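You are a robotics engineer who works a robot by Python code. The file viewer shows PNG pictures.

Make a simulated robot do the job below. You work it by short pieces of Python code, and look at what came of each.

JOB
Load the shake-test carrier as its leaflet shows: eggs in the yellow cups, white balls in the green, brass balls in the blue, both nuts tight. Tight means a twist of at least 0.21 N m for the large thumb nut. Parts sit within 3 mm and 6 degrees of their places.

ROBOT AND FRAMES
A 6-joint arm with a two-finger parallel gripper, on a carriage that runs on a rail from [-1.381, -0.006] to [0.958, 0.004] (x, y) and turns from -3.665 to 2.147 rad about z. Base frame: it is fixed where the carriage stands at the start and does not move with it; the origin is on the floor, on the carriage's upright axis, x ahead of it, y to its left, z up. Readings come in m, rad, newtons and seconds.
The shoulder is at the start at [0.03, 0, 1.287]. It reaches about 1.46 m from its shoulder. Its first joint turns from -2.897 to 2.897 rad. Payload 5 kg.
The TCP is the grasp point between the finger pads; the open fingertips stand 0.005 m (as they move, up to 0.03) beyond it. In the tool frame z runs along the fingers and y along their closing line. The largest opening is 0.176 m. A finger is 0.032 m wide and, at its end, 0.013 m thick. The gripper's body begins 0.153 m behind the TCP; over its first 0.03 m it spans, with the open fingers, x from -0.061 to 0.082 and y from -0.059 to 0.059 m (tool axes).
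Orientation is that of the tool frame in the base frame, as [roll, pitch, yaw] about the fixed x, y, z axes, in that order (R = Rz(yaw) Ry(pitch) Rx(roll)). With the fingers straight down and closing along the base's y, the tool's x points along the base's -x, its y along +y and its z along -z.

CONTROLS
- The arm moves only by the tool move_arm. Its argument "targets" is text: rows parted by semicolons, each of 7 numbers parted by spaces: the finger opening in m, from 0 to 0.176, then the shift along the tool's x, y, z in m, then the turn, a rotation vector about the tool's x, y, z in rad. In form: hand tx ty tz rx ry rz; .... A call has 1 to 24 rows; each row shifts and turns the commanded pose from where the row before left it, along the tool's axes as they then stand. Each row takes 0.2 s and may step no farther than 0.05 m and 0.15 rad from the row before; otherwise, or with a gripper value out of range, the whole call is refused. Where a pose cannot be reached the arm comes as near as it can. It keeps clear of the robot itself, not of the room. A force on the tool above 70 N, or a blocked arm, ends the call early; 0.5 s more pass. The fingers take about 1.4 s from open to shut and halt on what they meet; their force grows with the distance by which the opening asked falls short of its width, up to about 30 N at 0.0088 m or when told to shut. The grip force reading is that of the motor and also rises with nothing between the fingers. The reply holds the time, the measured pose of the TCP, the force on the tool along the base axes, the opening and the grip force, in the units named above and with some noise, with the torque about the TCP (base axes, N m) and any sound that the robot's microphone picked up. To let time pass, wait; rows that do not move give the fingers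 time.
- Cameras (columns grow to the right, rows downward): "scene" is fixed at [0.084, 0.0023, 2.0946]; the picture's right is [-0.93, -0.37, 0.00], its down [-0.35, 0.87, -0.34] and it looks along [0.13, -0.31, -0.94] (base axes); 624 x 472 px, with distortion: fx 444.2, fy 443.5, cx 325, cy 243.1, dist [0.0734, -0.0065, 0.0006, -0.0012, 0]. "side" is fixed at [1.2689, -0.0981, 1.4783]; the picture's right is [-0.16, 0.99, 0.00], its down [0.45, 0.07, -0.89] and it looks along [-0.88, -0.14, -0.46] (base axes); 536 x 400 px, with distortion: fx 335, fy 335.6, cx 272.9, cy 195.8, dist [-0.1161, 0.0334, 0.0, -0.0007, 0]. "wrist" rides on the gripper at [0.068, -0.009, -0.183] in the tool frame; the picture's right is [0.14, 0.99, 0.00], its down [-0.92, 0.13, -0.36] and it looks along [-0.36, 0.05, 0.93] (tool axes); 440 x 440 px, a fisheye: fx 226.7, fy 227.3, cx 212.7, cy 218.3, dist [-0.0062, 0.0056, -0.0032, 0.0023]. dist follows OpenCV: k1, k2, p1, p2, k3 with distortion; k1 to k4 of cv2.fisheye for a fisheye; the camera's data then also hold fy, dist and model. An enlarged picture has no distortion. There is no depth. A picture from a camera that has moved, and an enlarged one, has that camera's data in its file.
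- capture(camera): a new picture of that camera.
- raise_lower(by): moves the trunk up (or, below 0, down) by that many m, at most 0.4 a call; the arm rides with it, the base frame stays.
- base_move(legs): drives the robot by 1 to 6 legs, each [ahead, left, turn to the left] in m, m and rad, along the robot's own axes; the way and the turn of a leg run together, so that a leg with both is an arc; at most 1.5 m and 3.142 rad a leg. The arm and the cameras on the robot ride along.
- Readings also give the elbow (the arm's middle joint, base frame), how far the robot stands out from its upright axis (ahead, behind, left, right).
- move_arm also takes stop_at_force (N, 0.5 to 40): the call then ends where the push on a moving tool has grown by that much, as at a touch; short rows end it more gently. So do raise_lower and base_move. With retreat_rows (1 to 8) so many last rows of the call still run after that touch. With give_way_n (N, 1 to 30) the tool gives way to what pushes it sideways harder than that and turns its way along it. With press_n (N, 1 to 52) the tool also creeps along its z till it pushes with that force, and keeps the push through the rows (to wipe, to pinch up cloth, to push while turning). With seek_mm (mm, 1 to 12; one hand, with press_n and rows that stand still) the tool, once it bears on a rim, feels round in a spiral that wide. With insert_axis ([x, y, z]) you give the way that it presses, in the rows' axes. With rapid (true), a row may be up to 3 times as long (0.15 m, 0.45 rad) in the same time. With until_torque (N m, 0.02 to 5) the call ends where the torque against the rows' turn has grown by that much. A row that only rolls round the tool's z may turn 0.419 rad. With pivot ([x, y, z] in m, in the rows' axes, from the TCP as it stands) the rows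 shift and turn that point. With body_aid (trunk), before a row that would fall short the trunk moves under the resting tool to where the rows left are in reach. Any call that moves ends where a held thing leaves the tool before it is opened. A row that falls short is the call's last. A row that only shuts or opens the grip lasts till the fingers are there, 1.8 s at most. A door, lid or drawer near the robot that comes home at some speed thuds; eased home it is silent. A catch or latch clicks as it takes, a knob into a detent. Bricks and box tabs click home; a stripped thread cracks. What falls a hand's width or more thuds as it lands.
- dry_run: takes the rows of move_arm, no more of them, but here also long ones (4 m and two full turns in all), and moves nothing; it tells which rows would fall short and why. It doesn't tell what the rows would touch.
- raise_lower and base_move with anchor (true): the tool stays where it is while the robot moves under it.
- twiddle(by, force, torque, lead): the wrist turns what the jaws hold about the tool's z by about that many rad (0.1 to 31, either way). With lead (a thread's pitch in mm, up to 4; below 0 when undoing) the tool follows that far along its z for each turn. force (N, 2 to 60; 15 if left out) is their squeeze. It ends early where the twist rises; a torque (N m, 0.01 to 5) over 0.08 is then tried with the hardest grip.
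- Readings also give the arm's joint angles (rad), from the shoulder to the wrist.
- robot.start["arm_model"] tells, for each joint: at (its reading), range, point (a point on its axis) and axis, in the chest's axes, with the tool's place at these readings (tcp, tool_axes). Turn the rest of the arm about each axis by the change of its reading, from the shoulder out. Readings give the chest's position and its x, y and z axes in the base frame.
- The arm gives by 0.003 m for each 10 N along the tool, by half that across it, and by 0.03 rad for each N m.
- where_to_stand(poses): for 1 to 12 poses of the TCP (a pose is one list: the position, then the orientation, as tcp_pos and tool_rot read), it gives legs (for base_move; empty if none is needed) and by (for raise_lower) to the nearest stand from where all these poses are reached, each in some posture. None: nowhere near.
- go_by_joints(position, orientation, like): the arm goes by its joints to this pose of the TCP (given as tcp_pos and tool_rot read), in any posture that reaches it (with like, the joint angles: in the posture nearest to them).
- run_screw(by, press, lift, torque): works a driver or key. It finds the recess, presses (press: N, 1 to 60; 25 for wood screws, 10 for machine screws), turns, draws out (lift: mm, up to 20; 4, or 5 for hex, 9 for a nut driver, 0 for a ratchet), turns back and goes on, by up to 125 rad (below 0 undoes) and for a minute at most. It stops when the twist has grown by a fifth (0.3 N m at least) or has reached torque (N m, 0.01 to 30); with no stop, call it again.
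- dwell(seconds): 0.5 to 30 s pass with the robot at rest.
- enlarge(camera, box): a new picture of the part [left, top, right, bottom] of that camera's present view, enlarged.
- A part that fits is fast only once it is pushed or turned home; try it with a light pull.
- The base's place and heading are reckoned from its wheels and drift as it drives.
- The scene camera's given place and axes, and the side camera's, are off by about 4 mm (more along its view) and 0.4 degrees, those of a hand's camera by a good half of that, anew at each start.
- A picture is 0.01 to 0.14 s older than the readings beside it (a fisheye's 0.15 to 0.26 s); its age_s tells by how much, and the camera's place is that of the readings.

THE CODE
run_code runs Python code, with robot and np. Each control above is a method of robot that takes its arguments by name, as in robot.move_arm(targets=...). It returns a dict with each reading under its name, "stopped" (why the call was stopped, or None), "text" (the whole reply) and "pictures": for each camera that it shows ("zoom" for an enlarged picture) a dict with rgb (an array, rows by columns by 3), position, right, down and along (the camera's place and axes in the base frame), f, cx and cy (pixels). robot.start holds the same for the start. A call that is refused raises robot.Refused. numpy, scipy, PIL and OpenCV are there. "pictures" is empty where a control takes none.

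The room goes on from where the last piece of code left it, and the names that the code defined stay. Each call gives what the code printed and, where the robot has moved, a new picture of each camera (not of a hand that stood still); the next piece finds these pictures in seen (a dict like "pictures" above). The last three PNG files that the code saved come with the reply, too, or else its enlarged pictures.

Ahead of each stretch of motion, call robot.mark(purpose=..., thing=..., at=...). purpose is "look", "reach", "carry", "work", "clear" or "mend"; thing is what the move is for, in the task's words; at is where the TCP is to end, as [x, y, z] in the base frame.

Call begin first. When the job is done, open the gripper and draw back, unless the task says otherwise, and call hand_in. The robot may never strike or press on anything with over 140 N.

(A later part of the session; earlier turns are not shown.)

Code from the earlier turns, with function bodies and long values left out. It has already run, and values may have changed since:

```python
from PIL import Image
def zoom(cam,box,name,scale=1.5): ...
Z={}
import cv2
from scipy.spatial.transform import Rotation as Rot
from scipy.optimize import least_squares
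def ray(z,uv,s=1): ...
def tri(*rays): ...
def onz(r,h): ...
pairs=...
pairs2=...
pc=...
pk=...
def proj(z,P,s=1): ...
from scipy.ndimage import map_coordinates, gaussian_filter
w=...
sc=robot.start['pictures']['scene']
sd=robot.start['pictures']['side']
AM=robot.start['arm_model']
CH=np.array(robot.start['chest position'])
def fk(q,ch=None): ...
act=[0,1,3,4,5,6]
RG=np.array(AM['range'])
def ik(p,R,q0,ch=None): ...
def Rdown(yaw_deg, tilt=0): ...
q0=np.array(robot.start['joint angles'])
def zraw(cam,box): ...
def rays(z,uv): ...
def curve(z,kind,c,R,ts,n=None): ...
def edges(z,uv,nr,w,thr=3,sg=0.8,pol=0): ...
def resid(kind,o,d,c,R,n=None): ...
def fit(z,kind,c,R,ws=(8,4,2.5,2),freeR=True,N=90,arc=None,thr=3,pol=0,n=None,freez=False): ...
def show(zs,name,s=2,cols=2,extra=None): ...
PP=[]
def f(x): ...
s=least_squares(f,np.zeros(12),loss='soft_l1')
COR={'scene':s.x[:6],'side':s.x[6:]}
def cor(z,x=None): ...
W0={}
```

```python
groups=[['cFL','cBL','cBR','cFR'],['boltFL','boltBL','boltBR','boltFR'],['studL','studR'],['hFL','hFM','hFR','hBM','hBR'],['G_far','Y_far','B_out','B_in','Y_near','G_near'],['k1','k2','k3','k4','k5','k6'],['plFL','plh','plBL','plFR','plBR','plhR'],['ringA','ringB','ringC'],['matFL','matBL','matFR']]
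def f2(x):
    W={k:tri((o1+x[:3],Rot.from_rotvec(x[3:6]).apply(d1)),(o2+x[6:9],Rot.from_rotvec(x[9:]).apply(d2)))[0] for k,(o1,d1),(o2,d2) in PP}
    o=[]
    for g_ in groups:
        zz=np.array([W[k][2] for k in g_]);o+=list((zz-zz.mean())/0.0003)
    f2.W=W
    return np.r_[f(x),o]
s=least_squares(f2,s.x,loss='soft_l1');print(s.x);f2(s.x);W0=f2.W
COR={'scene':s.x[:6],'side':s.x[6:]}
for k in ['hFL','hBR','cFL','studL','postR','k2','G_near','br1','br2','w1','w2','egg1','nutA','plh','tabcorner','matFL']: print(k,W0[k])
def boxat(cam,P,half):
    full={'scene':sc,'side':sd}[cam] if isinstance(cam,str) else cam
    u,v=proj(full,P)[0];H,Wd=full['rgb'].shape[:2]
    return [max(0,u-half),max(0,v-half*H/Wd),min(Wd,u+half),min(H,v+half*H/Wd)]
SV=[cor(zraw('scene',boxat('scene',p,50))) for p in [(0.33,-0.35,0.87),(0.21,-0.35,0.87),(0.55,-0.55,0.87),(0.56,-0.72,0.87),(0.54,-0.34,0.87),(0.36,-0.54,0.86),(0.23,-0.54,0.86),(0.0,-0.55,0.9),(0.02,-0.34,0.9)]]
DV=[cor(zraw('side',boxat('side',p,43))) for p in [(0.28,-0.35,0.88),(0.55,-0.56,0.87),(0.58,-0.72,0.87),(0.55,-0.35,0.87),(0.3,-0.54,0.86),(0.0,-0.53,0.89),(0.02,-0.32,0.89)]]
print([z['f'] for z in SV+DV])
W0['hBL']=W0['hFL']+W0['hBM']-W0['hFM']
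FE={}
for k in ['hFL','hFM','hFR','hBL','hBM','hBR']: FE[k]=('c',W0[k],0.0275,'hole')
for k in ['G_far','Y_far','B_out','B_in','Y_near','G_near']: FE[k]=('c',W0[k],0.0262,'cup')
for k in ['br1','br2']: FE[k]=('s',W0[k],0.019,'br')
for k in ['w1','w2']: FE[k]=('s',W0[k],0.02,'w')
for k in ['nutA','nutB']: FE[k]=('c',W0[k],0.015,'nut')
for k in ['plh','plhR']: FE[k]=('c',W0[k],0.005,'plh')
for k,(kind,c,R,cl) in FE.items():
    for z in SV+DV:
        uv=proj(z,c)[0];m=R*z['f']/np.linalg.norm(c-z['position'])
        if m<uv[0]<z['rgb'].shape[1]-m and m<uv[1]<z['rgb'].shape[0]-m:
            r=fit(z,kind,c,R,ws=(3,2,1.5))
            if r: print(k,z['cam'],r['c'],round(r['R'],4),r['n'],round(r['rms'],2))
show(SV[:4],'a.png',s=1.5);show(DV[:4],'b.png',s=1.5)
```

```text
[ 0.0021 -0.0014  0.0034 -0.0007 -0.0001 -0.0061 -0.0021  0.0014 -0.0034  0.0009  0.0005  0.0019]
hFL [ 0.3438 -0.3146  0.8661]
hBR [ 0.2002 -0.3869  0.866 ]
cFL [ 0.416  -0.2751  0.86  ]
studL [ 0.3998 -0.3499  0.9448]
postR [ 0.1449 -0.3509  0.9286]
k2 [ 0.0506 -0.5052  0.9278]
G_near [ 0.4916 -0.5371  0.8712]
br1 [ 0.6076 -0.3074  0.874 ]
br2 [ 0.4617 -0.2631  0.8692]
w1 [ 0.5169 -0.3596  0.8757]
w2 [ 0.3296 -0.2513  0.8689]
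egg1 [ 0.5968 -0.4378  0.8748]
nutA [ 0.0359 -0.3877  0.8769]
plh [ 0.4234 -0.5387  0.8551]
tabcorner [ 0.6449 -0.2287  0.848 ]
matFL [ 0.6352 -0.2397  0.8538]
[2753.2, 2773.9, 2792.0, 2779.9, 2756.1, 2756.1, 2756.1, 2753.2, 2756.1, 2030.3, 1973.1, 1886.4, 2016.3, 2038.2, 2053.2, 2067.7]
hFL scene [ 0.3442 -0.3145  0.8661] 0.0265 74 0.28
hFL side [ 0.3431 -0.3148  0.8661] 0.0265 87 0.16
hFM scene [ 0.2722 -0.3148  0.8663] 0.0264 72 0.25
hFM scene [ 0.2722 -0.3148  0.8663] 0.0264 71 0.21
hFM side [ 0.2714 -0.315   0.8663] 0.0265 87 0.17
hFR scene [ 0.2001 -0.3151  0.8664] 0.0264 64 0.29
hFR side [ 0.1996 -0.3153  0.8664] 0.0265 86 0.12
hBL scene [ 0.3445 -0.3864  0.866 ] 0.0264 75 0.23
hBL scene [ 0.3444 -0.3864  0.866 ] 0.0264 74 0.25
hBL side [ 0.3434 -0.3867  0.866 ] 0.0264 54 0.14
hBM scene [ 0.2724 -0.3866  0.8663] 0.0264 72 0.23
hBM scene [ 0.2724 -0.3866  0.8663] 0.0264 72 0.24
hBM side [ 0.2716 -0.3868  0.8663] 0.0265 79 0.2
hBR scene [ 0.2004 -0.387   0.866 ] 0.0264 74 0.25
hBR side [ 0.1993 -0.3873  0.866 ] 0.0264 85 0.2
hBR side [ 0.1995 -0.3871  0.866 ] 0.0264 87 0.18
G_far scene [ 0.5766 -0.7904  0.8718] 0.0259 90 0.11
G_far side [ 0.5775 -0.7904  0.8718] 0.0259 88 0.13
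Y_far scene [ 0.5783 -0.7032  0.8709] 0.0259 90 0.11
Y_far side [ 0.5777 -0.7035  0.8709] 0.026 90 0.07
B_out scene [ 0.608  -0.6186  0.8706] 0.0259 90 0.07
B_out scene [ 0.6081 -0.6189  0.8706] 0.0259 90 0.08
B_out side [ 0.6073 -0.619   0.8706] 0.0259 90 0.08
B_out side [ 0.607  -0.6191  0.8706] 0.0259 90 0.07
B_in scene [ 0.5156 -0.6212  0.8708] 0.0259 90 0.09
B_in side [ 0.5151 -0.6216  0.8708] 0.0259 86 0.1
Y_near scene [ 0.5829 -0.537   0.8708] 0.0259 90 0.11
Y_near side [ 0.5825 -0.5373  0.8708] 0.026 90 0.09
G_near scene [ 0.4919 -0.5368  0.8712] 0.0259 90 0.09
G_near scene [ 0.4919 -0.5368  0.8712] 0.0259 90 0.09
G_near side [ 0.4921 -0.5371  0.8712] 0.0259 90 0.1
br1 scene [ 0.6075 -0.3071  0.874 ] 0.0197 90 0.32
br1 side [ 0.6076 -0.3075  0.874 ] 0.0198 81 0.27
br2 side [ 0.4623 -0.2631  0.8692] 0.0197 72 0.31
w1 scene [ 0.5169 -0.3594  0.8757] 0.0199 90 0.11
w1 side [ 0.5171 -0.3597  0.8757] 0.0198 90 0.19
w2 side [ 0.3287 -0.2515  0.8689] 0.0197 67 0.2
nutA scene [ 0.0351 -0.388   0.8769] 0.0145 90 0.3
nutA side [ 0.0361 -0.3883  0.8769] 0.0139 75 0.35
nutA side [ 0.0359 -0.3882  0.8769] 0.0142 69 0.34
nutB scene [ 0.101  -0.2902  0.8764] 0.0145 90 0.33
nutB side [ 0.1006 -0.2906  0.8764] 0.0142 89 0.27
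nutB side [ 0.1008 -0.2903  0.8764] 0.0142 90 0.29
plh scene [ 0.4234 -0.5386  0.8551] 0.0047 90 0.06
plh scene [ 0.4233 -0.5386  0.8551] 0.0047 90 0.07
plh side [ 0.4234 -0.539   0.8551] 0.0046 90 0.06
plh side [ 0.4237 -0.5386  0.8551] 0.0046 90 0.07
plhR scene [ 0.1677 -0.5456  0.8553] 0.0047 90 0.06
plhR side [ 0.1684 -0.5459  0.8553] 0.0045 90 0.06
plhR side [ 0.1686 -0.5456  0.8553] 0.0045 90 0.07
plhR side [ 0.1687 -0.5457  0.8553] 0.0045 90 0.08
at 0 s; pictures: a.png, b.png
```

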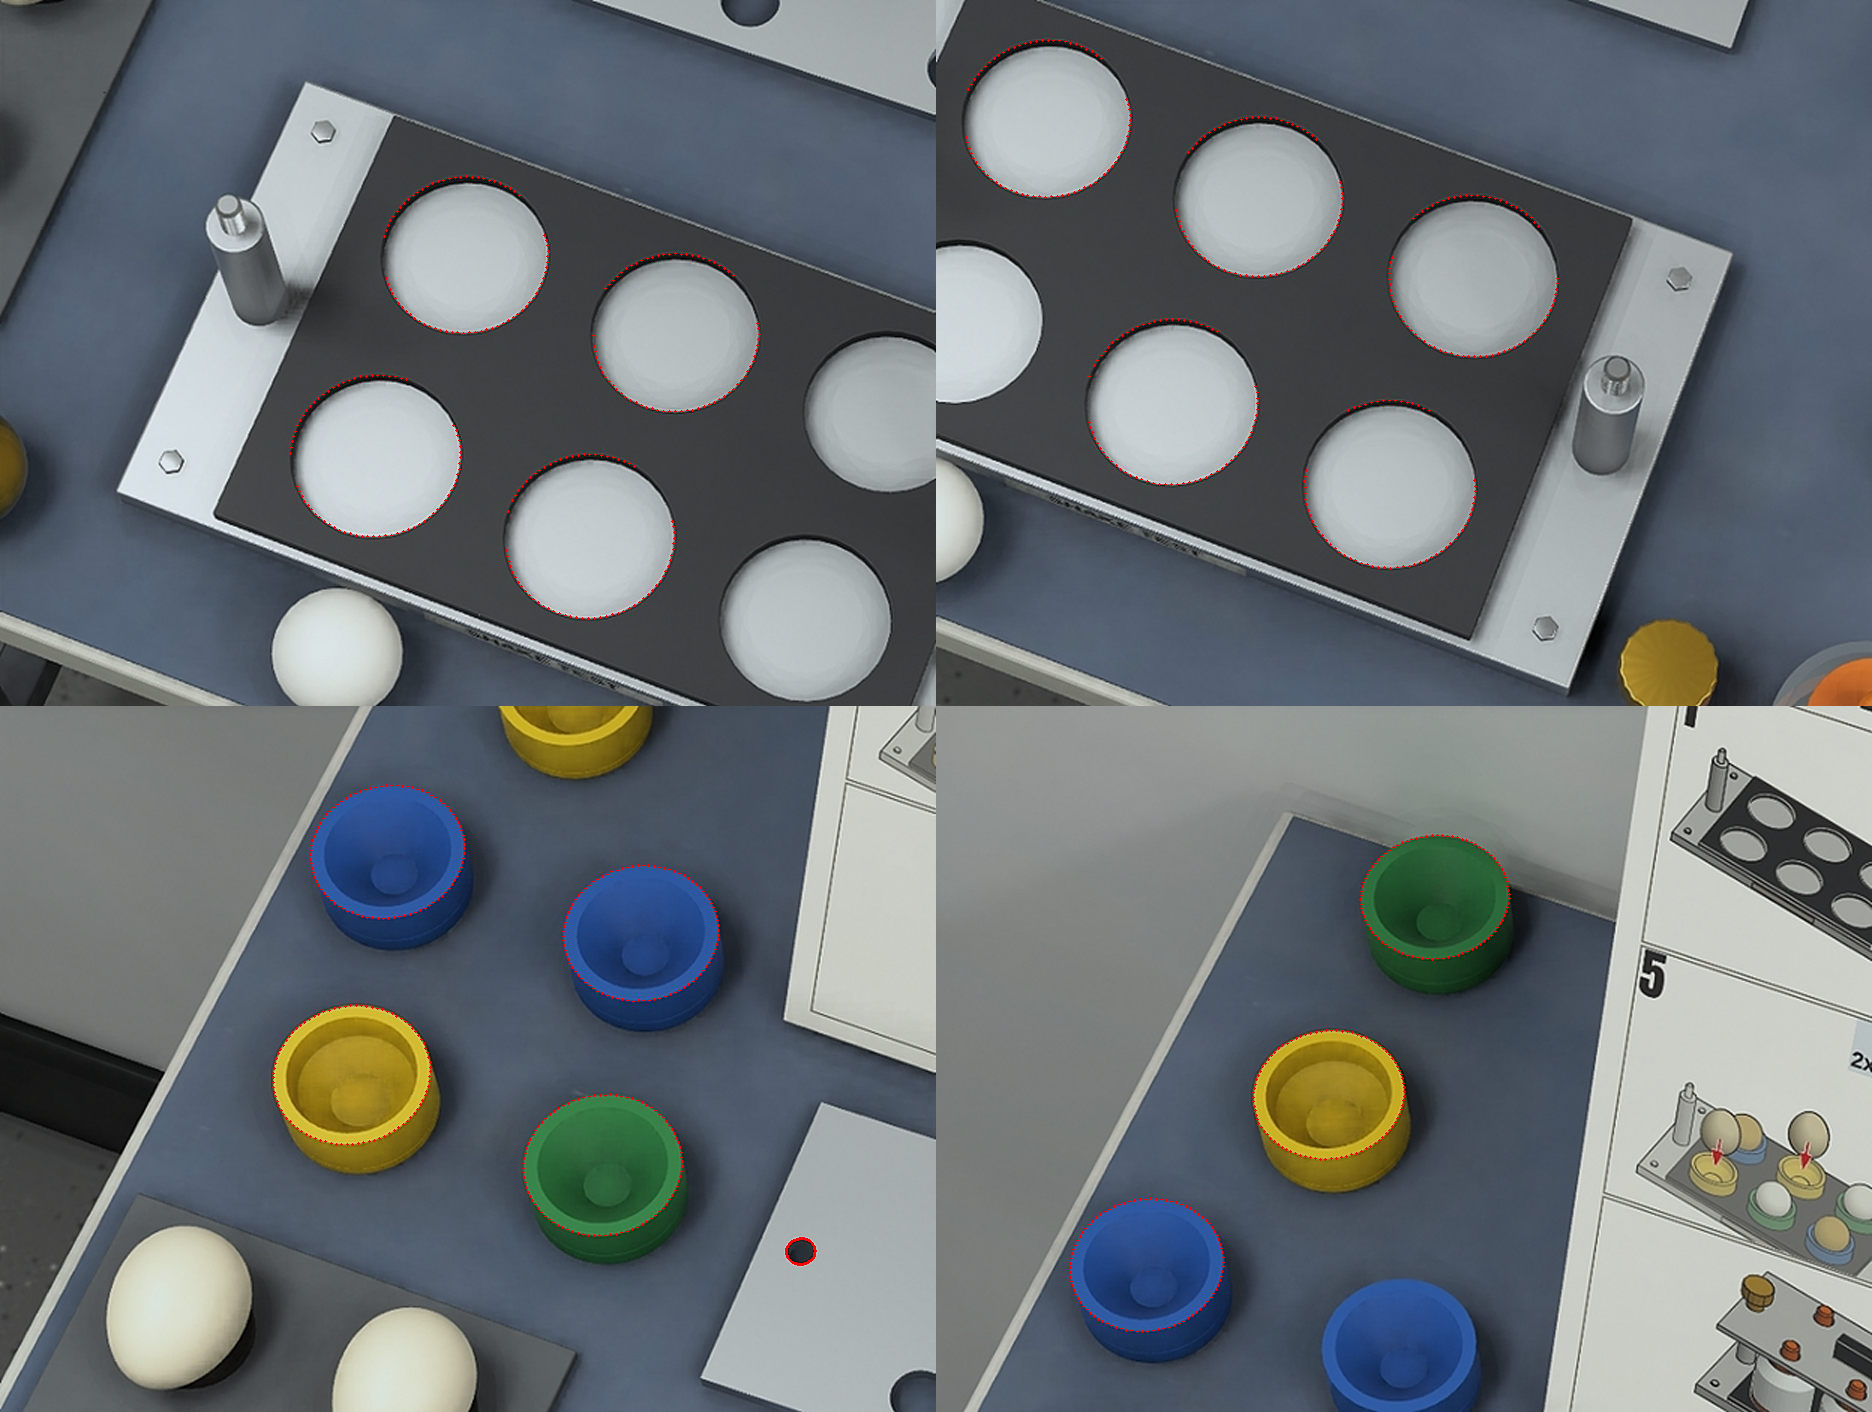

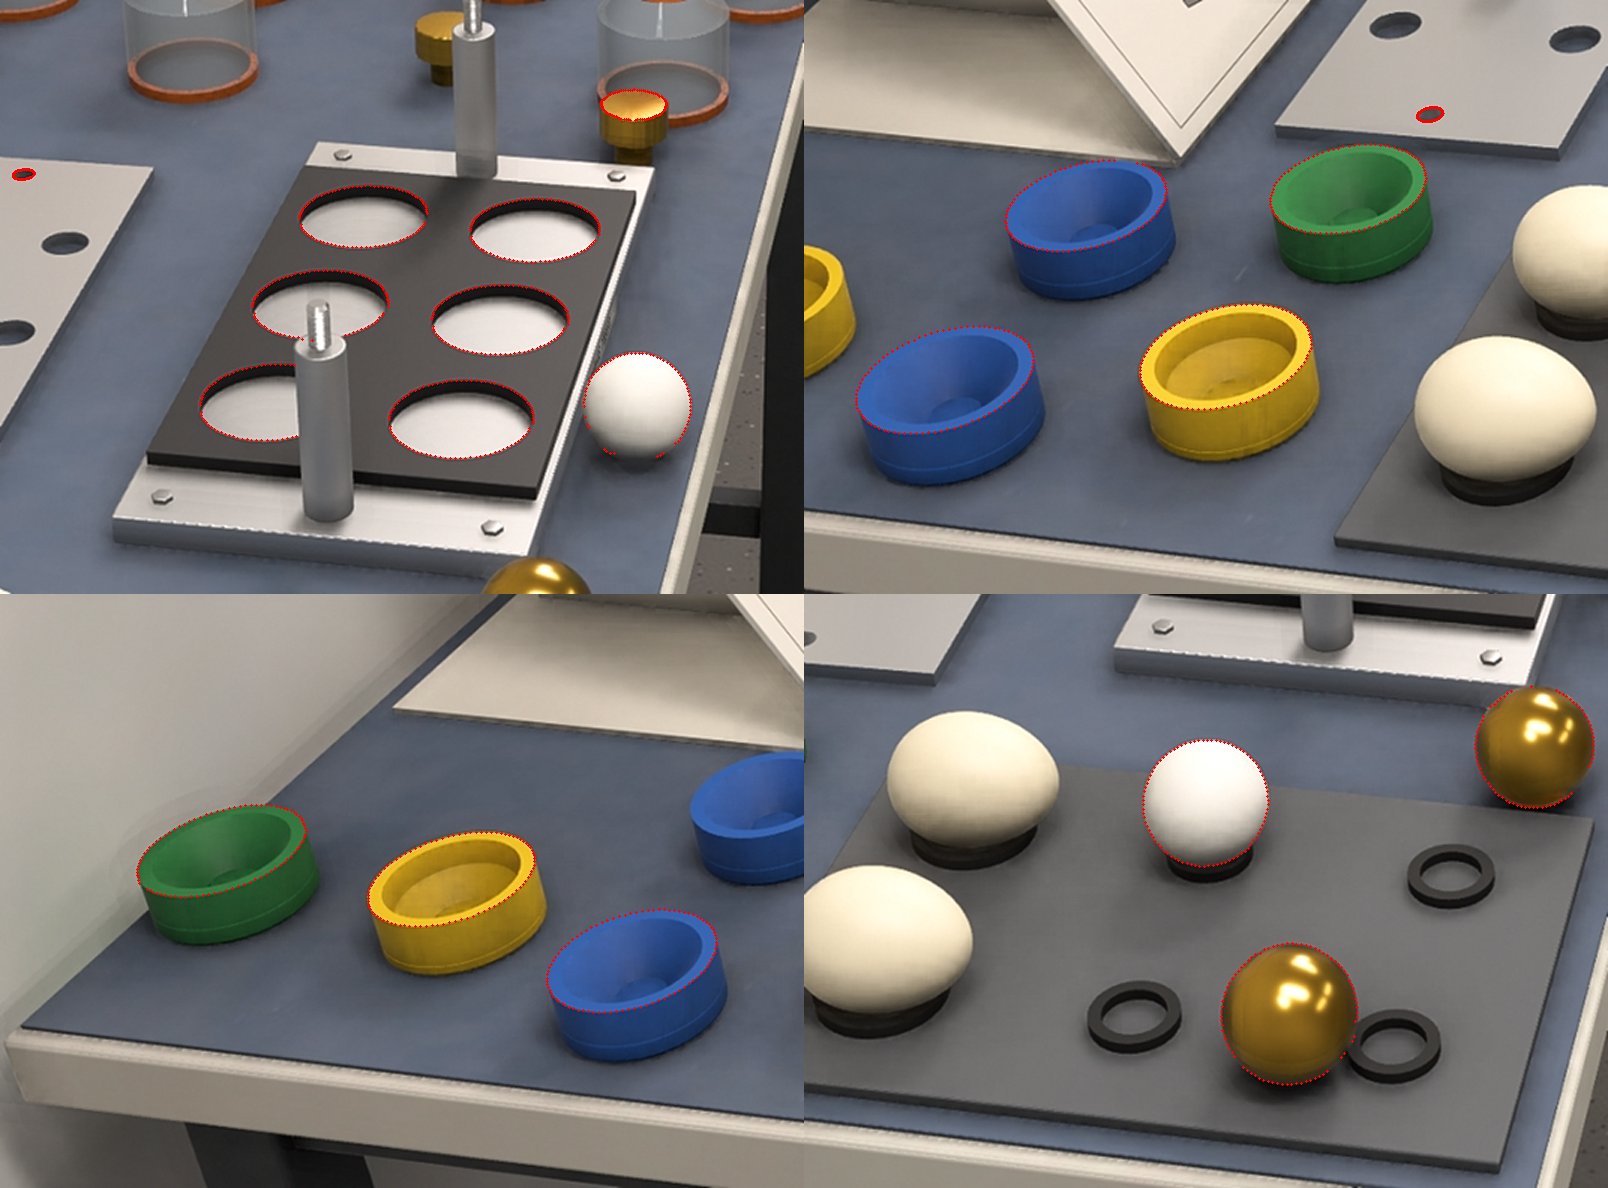

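```python
z=zraw('wrist',[0,20,110,150]);print({k:v for k,v in z.items() if k!='rgb'},z['rgb'].shape)
z2=zraw('wrist',[10,175,130,295]);z3=zraw('wrist',[290,190,410,310])
show([z,z2,z3],'a.png',s=1.5,cols=3)
a=cor(zraw('side',boxat('side',(0.05,-0.505,0.89),18)));b=cor(zraw('side',boxat('side',(0.1,-0.29,0.87),18)));c=cor(zraw('side',boxat('side',(0.4,-0.35,0.92),18)));d=cor(zraw('side',boxat('side',(0.3,-0.54,0.87),24)))
show([a,b,c,d],'b.png',s=1.5)
show([SV[5],SV[6],SV[7],SV[8]],'c.png',s=1.5)
ZZ=[a,b,c,d]
```

```text
{'position': array([0.5956, 0.154 , 1.4197]), 'right': array([-0.1376,  0.9905, -0.0003]), 'down': array([0.923 , 0.1284, 0.3628]), 'along': array([ 0.3595,  0.0496, -0.9318]), 'f': 243.1, 'cx': 521.2, 'cy': 521.2, 'age_s': 0.217, 'cam': 'wrist'} (440, 440, 3)
at 0 s; pictures: a.png, b.png, c.png
```

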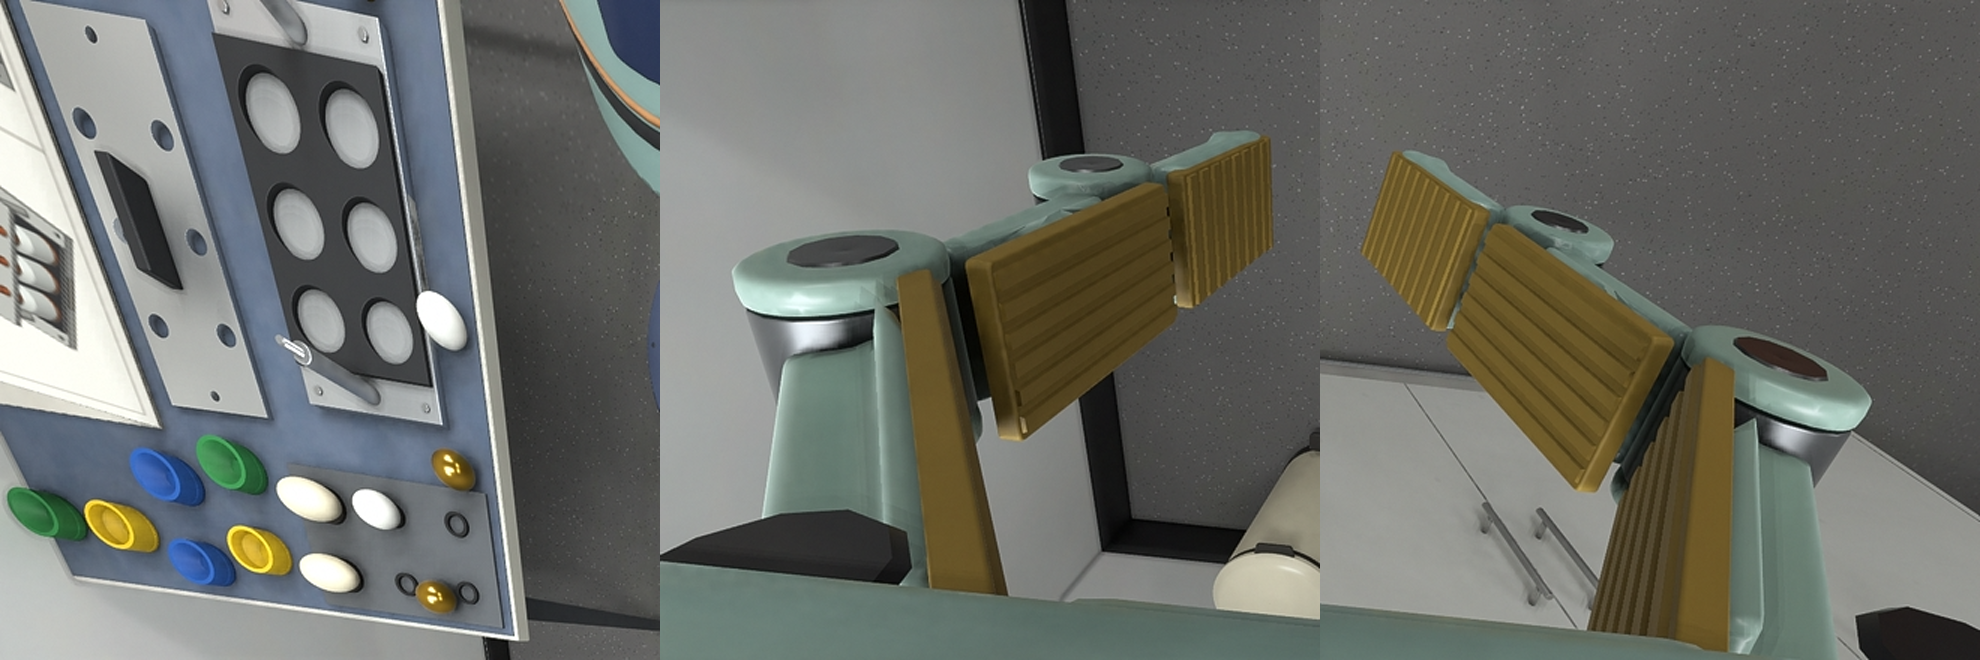

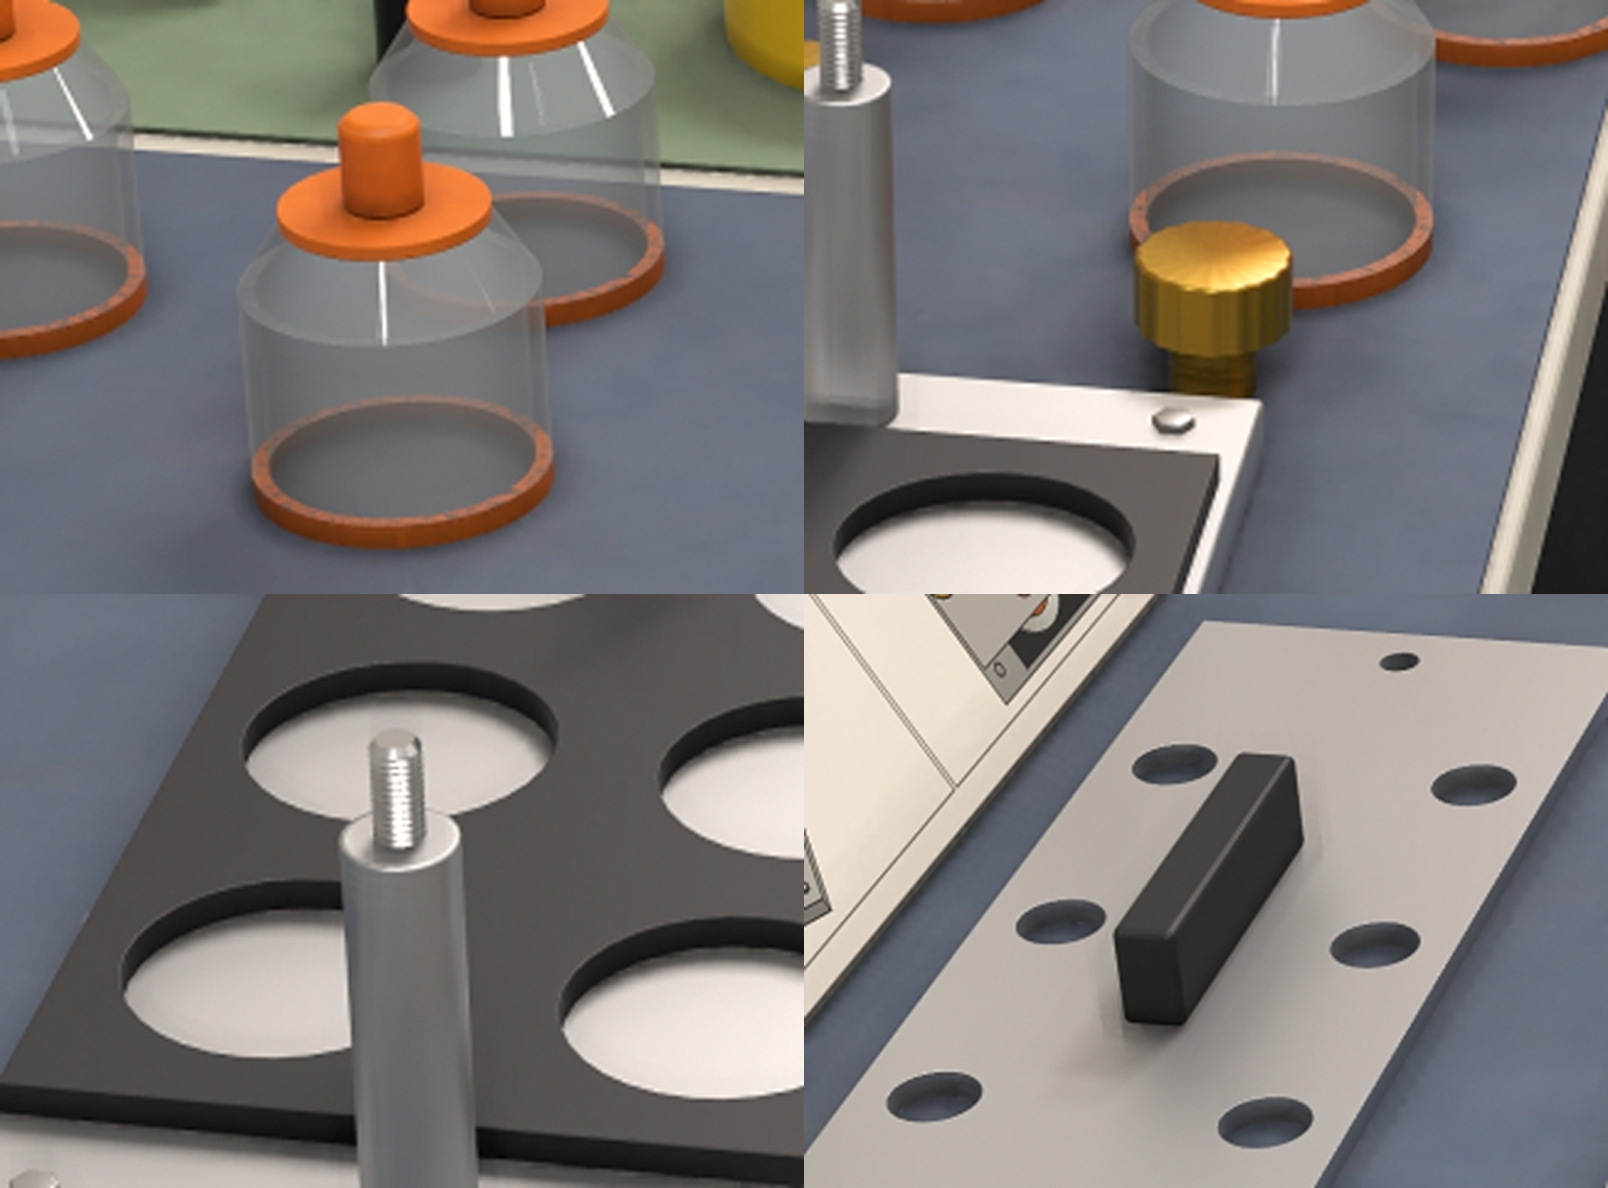

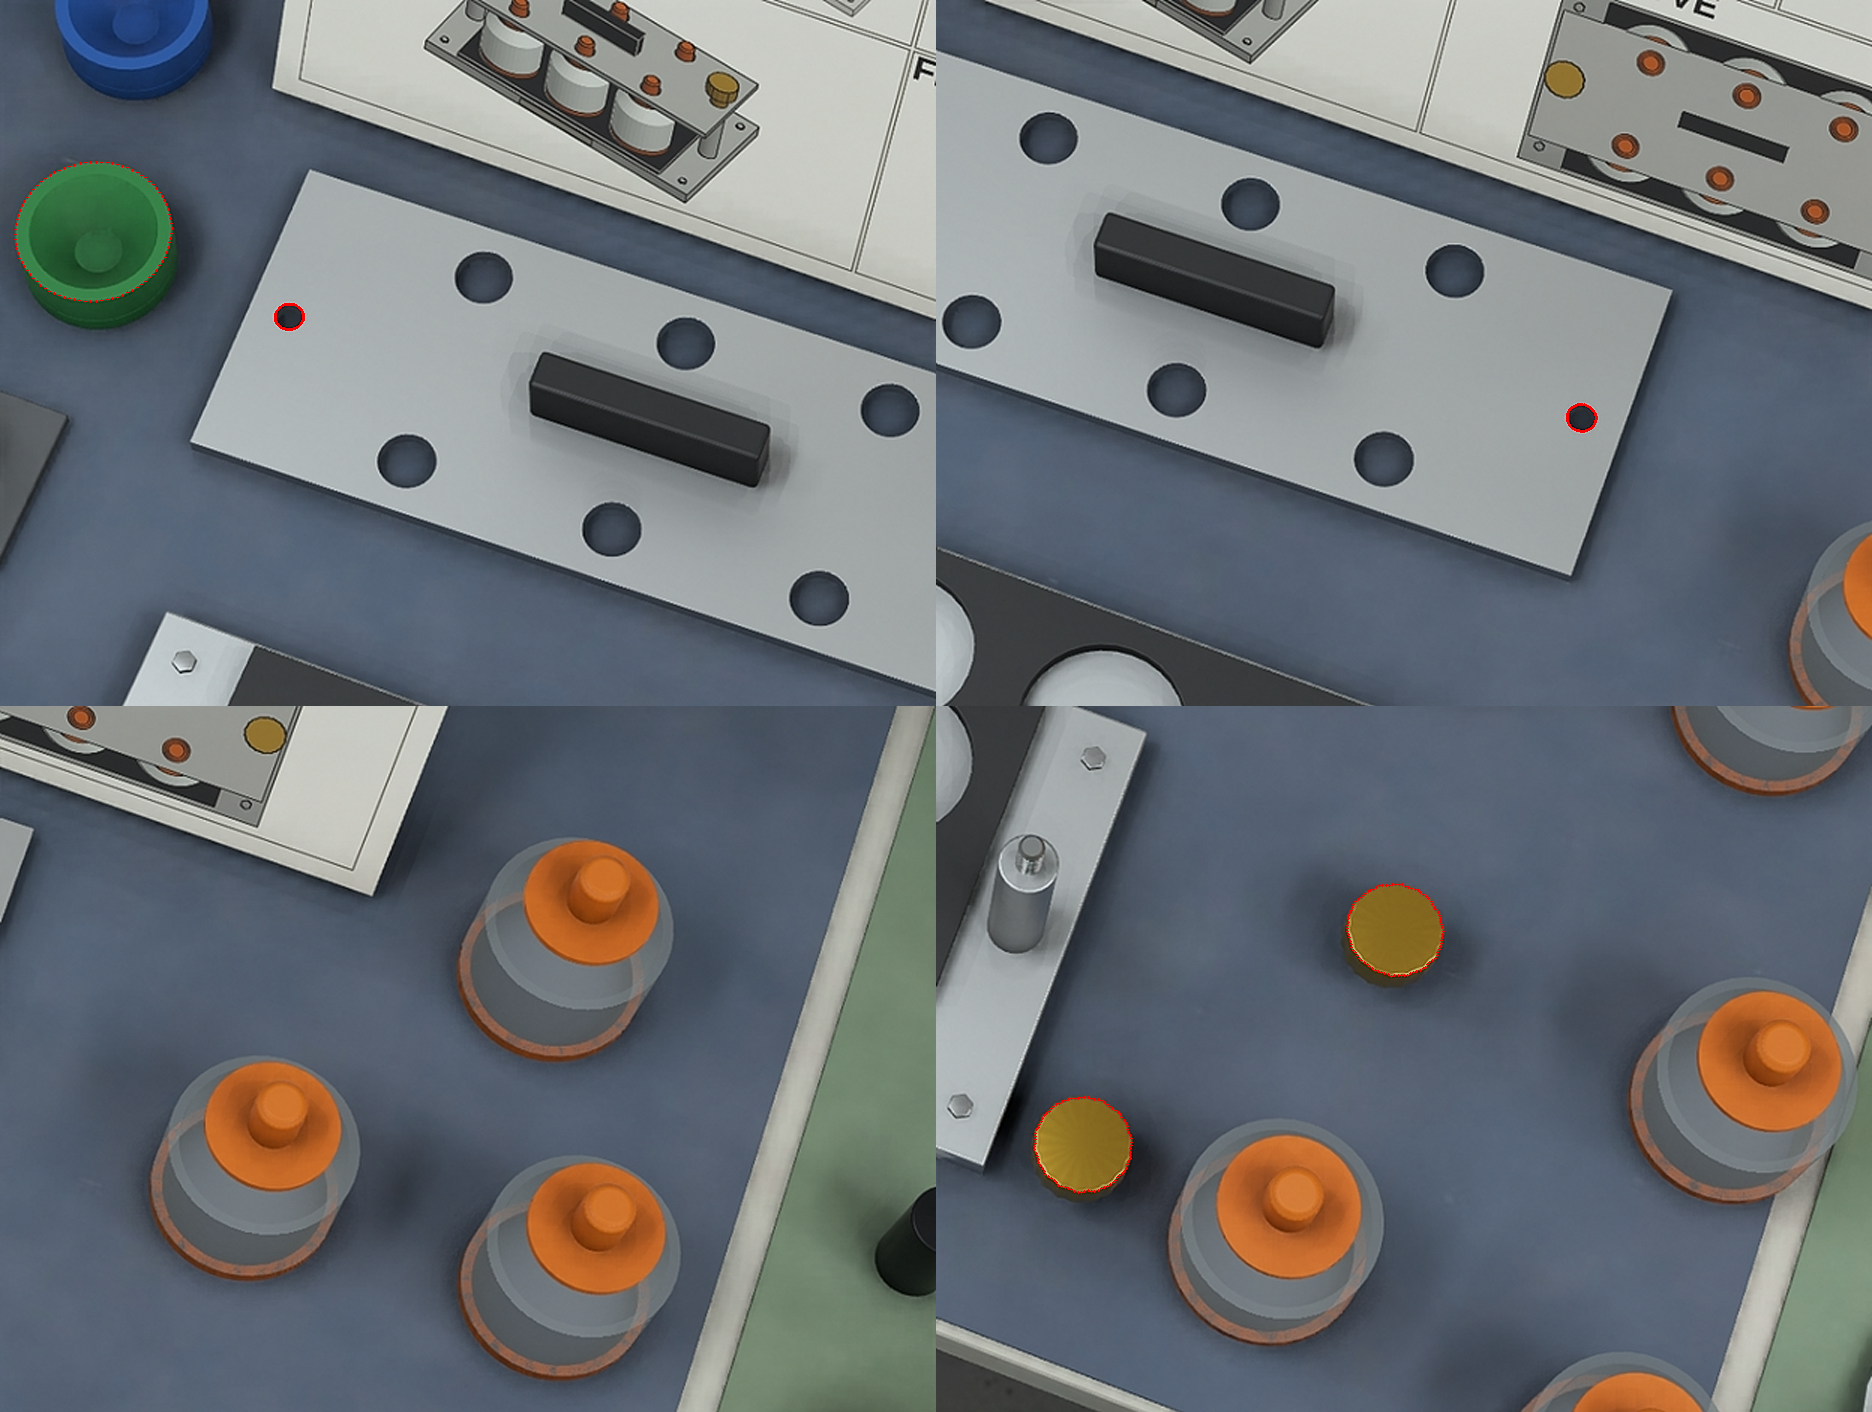

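```python
a=ZZ[0]
k2=W0['k2']
def onvert(z,uv,xy,s=1):
    o,d=ray(z,uv,s);t=((np.array(xy)-o[:2])@d[:2])/(d[:2]@d[:2]);return o+t*d
for n,uv in {'knobtop':(379,118),'disc':(385,207),'discL':(277,211),'discR':(493,203),'ringtop':(402,462),'ringL':(251,466),'ringR':(553,458),'ringinL':(269,466),'ringinR':(537,460),'knobL':(341,170),'knobR':(422,170),'shoulder':(390,285)}.items():
    p=onvert(a,uv,k2[:2],1.5);print(n,p,np.linalg.norm(p[:2]-k2[:2]))
for n,uv in {'top':(1213-804,256),'L':(1134-804,262),'R':(1292-804,262),'headbot_c':(1213-804,322),'stemL':(1170-804,375),'stemR':(1256-804,375)}.items():
    p=onvert(ZZ[1],uv,W0['nutB'][:2],1.5);print(n,p,np.linalg.norm(p[:2]-W0['nutB'][:2]))
for n,uv in {'top':(395,741-594),'L':(371,790-594),'R':(424,790-594),'post':(401,838-594),'pL':(340,845-594),'pR':(462,838-594)}.items():
    p=onvert(ZZ[2],uv,W0['studL'][:2],1.5);print(n,p,np.linalg.norm(p[:2]-W0['studL'][:2]))
for n,(u1,u2) in {'hFLtop':((530,385),(1177-804,938-594)),'hBLtop':((541,353),(1115-804,936-594)),'hFRtop':((758,457),(1296-804,757-594)),'hBRtop':((770,426),(1240-804,754-594)),'hFLbot':((531,413),(1185-804,1023-594))}.items():
    print(n,tri(ray(SV[5],u1,1.5),ray(ZZ[3],u2,1.5)))

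PR={'cx':0.272,'cy':-0.3507,'cth':0.0045,'zh':0.8662,'pitch':0.072,'sx':0.128,'zpost':0.929,'px':0.2958,'py':-0.5422,'pth':0.027,'zpl':0.8552,'zcup':0.871,'zdisc':0.910,'znut':0.8767}
CUPS=['G_far','Y_far','B_out','B_in','Y_near','G_near'];KS=['k1','k2','k3','k4','k5','k6'];BALLS=['br1','br2','w1','w2']
for k in CUPS+KS+BALLS+['nutA','nutB']: PR[k+'x'],PR[k+'y']=W0[k][:2]
for k in BALLS: PR[k+'z']=W0[k][2]
HO={'FL':(1,.5),'FM':(0,.5),'FR':(-1,.5),'BL':(1,-.5),'BM':(0,-.5),'BR':(-1,-.5)}
def rot2(t,v): return np.array([np.cos(t)*v[0]-np.sin(t)*v[1],np.sin(t)*v[0]+np.cos(t)*v[1]])
def feat(k,P=None):
    P=PR if P is None else P
    if k[0]=='h': return 'c',np.r_[np.array([P['cx'],P['cy']])+rot2(P['cth'],np.array(HO[k[1:]])*P['pitch']),P['zh']],0.0265
    if k[:4]=='post': return 'c',np.r_[np.array([P['cx'],P['cy']])+rot2(P['cth'],(P['sx']*(1 if k[4]=='L' else -1),0)),P['zpost']],0.0088
    if k[:2]=='ps': return 'c',np.r_[np.array([P['px'],P['py']])+rot2(P['pth'],(P['sx']*(1 if k[2]=='L' else -1),0)),P['zpl']],0.0046
    if k[0]=='p': return 'c',np.r_[np.array([P['px'],P['py']])+rot2(P['pth'],np.array(HO[k[1:]])*P['pitch']),P['zpl']],0.0092
    if k in CUPS: return 'c',np.array([P[k+'x'],P[k+'y'],P['zcup']]),0.026
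    if k in KS: return 'c',np.array([P[k+'x'],P[k+'y'],P['zdisc']]),0.0208
    if k in BALLS: return 's',np.array([P[k+'x'],P[k+'y'],P[k+'z']]),0.0198
    if k[:3]=='nut': return 'c',np.array([P[k+'x'],P[k+'y'],P['znut']]),0.0145
ALLF=['h'+k for k in HO]+['p'+k for k in HO]+['psL','psR']+CUPS+KS+BALLS+['nutA','nutB']
def inview(z,k,mg=1.0):
    kind,c,R=feat(k) if isinstance(k,str) else k
    if (c-z['position'])@z['along']<0.03: return False
    uv=proj(z,curve(z,kind,c,R*mg,np.linspace(0,6.28,12)));H,Wd=z['rgb'].shape[:2]
    return uv.min()>0 and uv[:,0].max()<Wd and uv[:,1].max()<H
for z in SV+DV: z['_draw']=[]
for k in KS+['p'+k for k in HO]:
    for z in SV+DV:
        if inview(z,k):
            r=fit(z,*feat(k),ws=(4,2,1.5))
            if r: print(k,z['cam'],r['c']-feat(k)[1],round(r['R'],4),r['n'],round(r['rms'],2))
show([SV[7],SV[8],DV[5],DV[6]],'a.png',s=1.5)
```

```text
knobtop [ 0.0507 -0.5053  0.928 ] 8.535171996339775e-05
disc [ 0.0507 -0.5054  0.909 ] 0.00018463718073787478
discL [ 0.0577 -0.5251  0.9098] 0.02112031536049866
discR [ 0.0443 -0.4854  0.9085] 0.020850819281802425
ringtop [ 0.0508 -0.5057  0.8532] 0.0005138234542452489
ringL [ 0.0609 -0.5337  0.855 ] 0.030258775432332626
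ringR [ 0.0419 -0.4771  0.8521] 0.029440324222147898
ringinL [ 0.0597 -0.5304  0.8547] 0.02673325794324483
ringinR [ 0.0428 -0.4802  0.8519] 0.026237960016198984
knobL [ 0.0533 -0.513   0.9175] 0.00815824342007545
knobR [ 0.0483 -0.4981  0.9164] 0.0074985988216108735
shoulder [ 0.0507 -0.5055  0.8921] 0.00032304260484989256
top [ 0.1018 -0.2902  0.8765] 0.00039743639417605603
L [ 0.1044 -0.3048  0.8753] 0.014434629626087644
R [ 0.0996 -0.2756  0.8754] 0.015230252422881004
headbot_c [ 0.1018 -0.2902  0.8626] 0.00039880946796781887
stemL [ 0.1032 -0.2982  0.8513] 0.00774039449694523
stemR [ 0.1005 -0.2822  0.8513] 0.008540388538728638
top [ 0.3998 -0.35    0.9444] 0.00016548490014100042
L [ 0.401  -0.3538  0.9363] 0.004081334760502308
R [ 0.3988 -0.3463  0.9358] 0.0037020454556952426
post [ 0.3998 -0.3499  0.9277] 6.263580059242375e-05
pL [ 0.4024 -0.3586  0.9272] 0.00910332136487601
pR [ 0.3974 -0.3413  0.9271] 0.008938872951458714
hFLtop (array([ 0.3342, -0.5343,  0.8777]), [0.0005, 0.0005])
hBLtop (array([ 0.3354, -0.5471,  0.8774]), [0.0001, 0.0001])
hFRtop (array([ 0.2558, -0.5373,  0.8781]), [0.0006, 0.0006])
hBRtop (array([ 0.2563, -0.5497,  0.8778]), [0.0, 0.0])
hFLbot (array([ 0.3344, -0.5346,  0.8565]), [0.0002, 0.0002])
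k1 scene [ 0.0001 -0.0003  0.    ] 0.0213 89 0.46
k1 side [ 0.0006 -0.0007  0.    ] 0.0211 77 0.21
k2 scene [-0.0002 -0.0001  0.    ] 0.0212 89 0.44
k2 side [ 0.0006 -0.0003  0.    ] 0.021 77 0.16
k3 scene [-0.0003 -0.0002  0.    ] 0.0212 90 0.42
k3 side [ 0.0003 -0.0006  0.    ] 0.0211 78 0.2
k4 scene [-0.0008  0.0002  0.    ] 0.021 88 0.21
k4 side [0.0001 0.0004 0.    ] 0.021 73 0.23
k4 side [-0.0002  0.0002  0.    ] 0.0209 81 0.22
k5 scene [ 0.     -0.0002  0.    ] 0.021 90 0.16
k5 side [ 0.0007 -0.0003  0.    ] 0.0209 77 0.24
k6 side [-0.0001  0.0001  0.    ] 0.0209 77 0.23
pFL scene [-0.0004  0.0001  0.    ] 0.0097 90 0.07
pFL scene [-0.0004  0.0001  0.    ] 0.0097 90 0.07
pFL side [-0.0001 -0.0004  0.    ] 0.0096 90 0.08
pFL side [0.0002 0.     0.    ] 0.0096 90 0.1
pFM scene [-0.0003  0.      0.    ] 0.0097 90 0.07
pFM scene [-0.0003 -0.      0.    ] 0.0097 90 0.07
pFM side [ 0.0003 -0.      0.    ] 0.0096 90 0.1
pFR scene [-0.0002 -0.0001  0.    ] 0.0097 90 0.07
pFR scene [-0.0002 -0.0001  0.    ] 0.0097 90 0.06
pFR side [ 0.0002 -0.0004  0.    ] 0.0096 90 0.07
pFR side [ 0.0004 -0.0001  0.    ] 0.0096 90 0.08
pBL scene [-0.0004  0.0003  0.    ] 0.0097 90 0.07
pBL scene [-0.0004  0.0003  0.    ] 0.0097 90 0.08
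pBL side [-0.0001 -0.0002  0.    ] 0.0096 90 0.09
pBL side [0.0002 0.0002 0.    ] 0.0096 90 0.08
pBM scene [-0.0003  0.0002  0.    ] 0.0097 90 0.07
pBM scene [-0.0003  0.0002  0.    ] 0.0097 90 0.07
pBM side [0.0003 0.0001 0.    ] 0.0096 90 0.08
pBR scene [-0.0002  0.0002  0.    ] 0.0097 90 0.07
pBR scene [-0.0002  0.0001  0.    ] 0.0097 90 0.07
pBR side [0.0004 0.0001 0.    ] 0.0096 90 0.08
pBR side [0.0006 0.     0.    ] 0.0096 74 0.07
at 0 s; pictures: a.png
```

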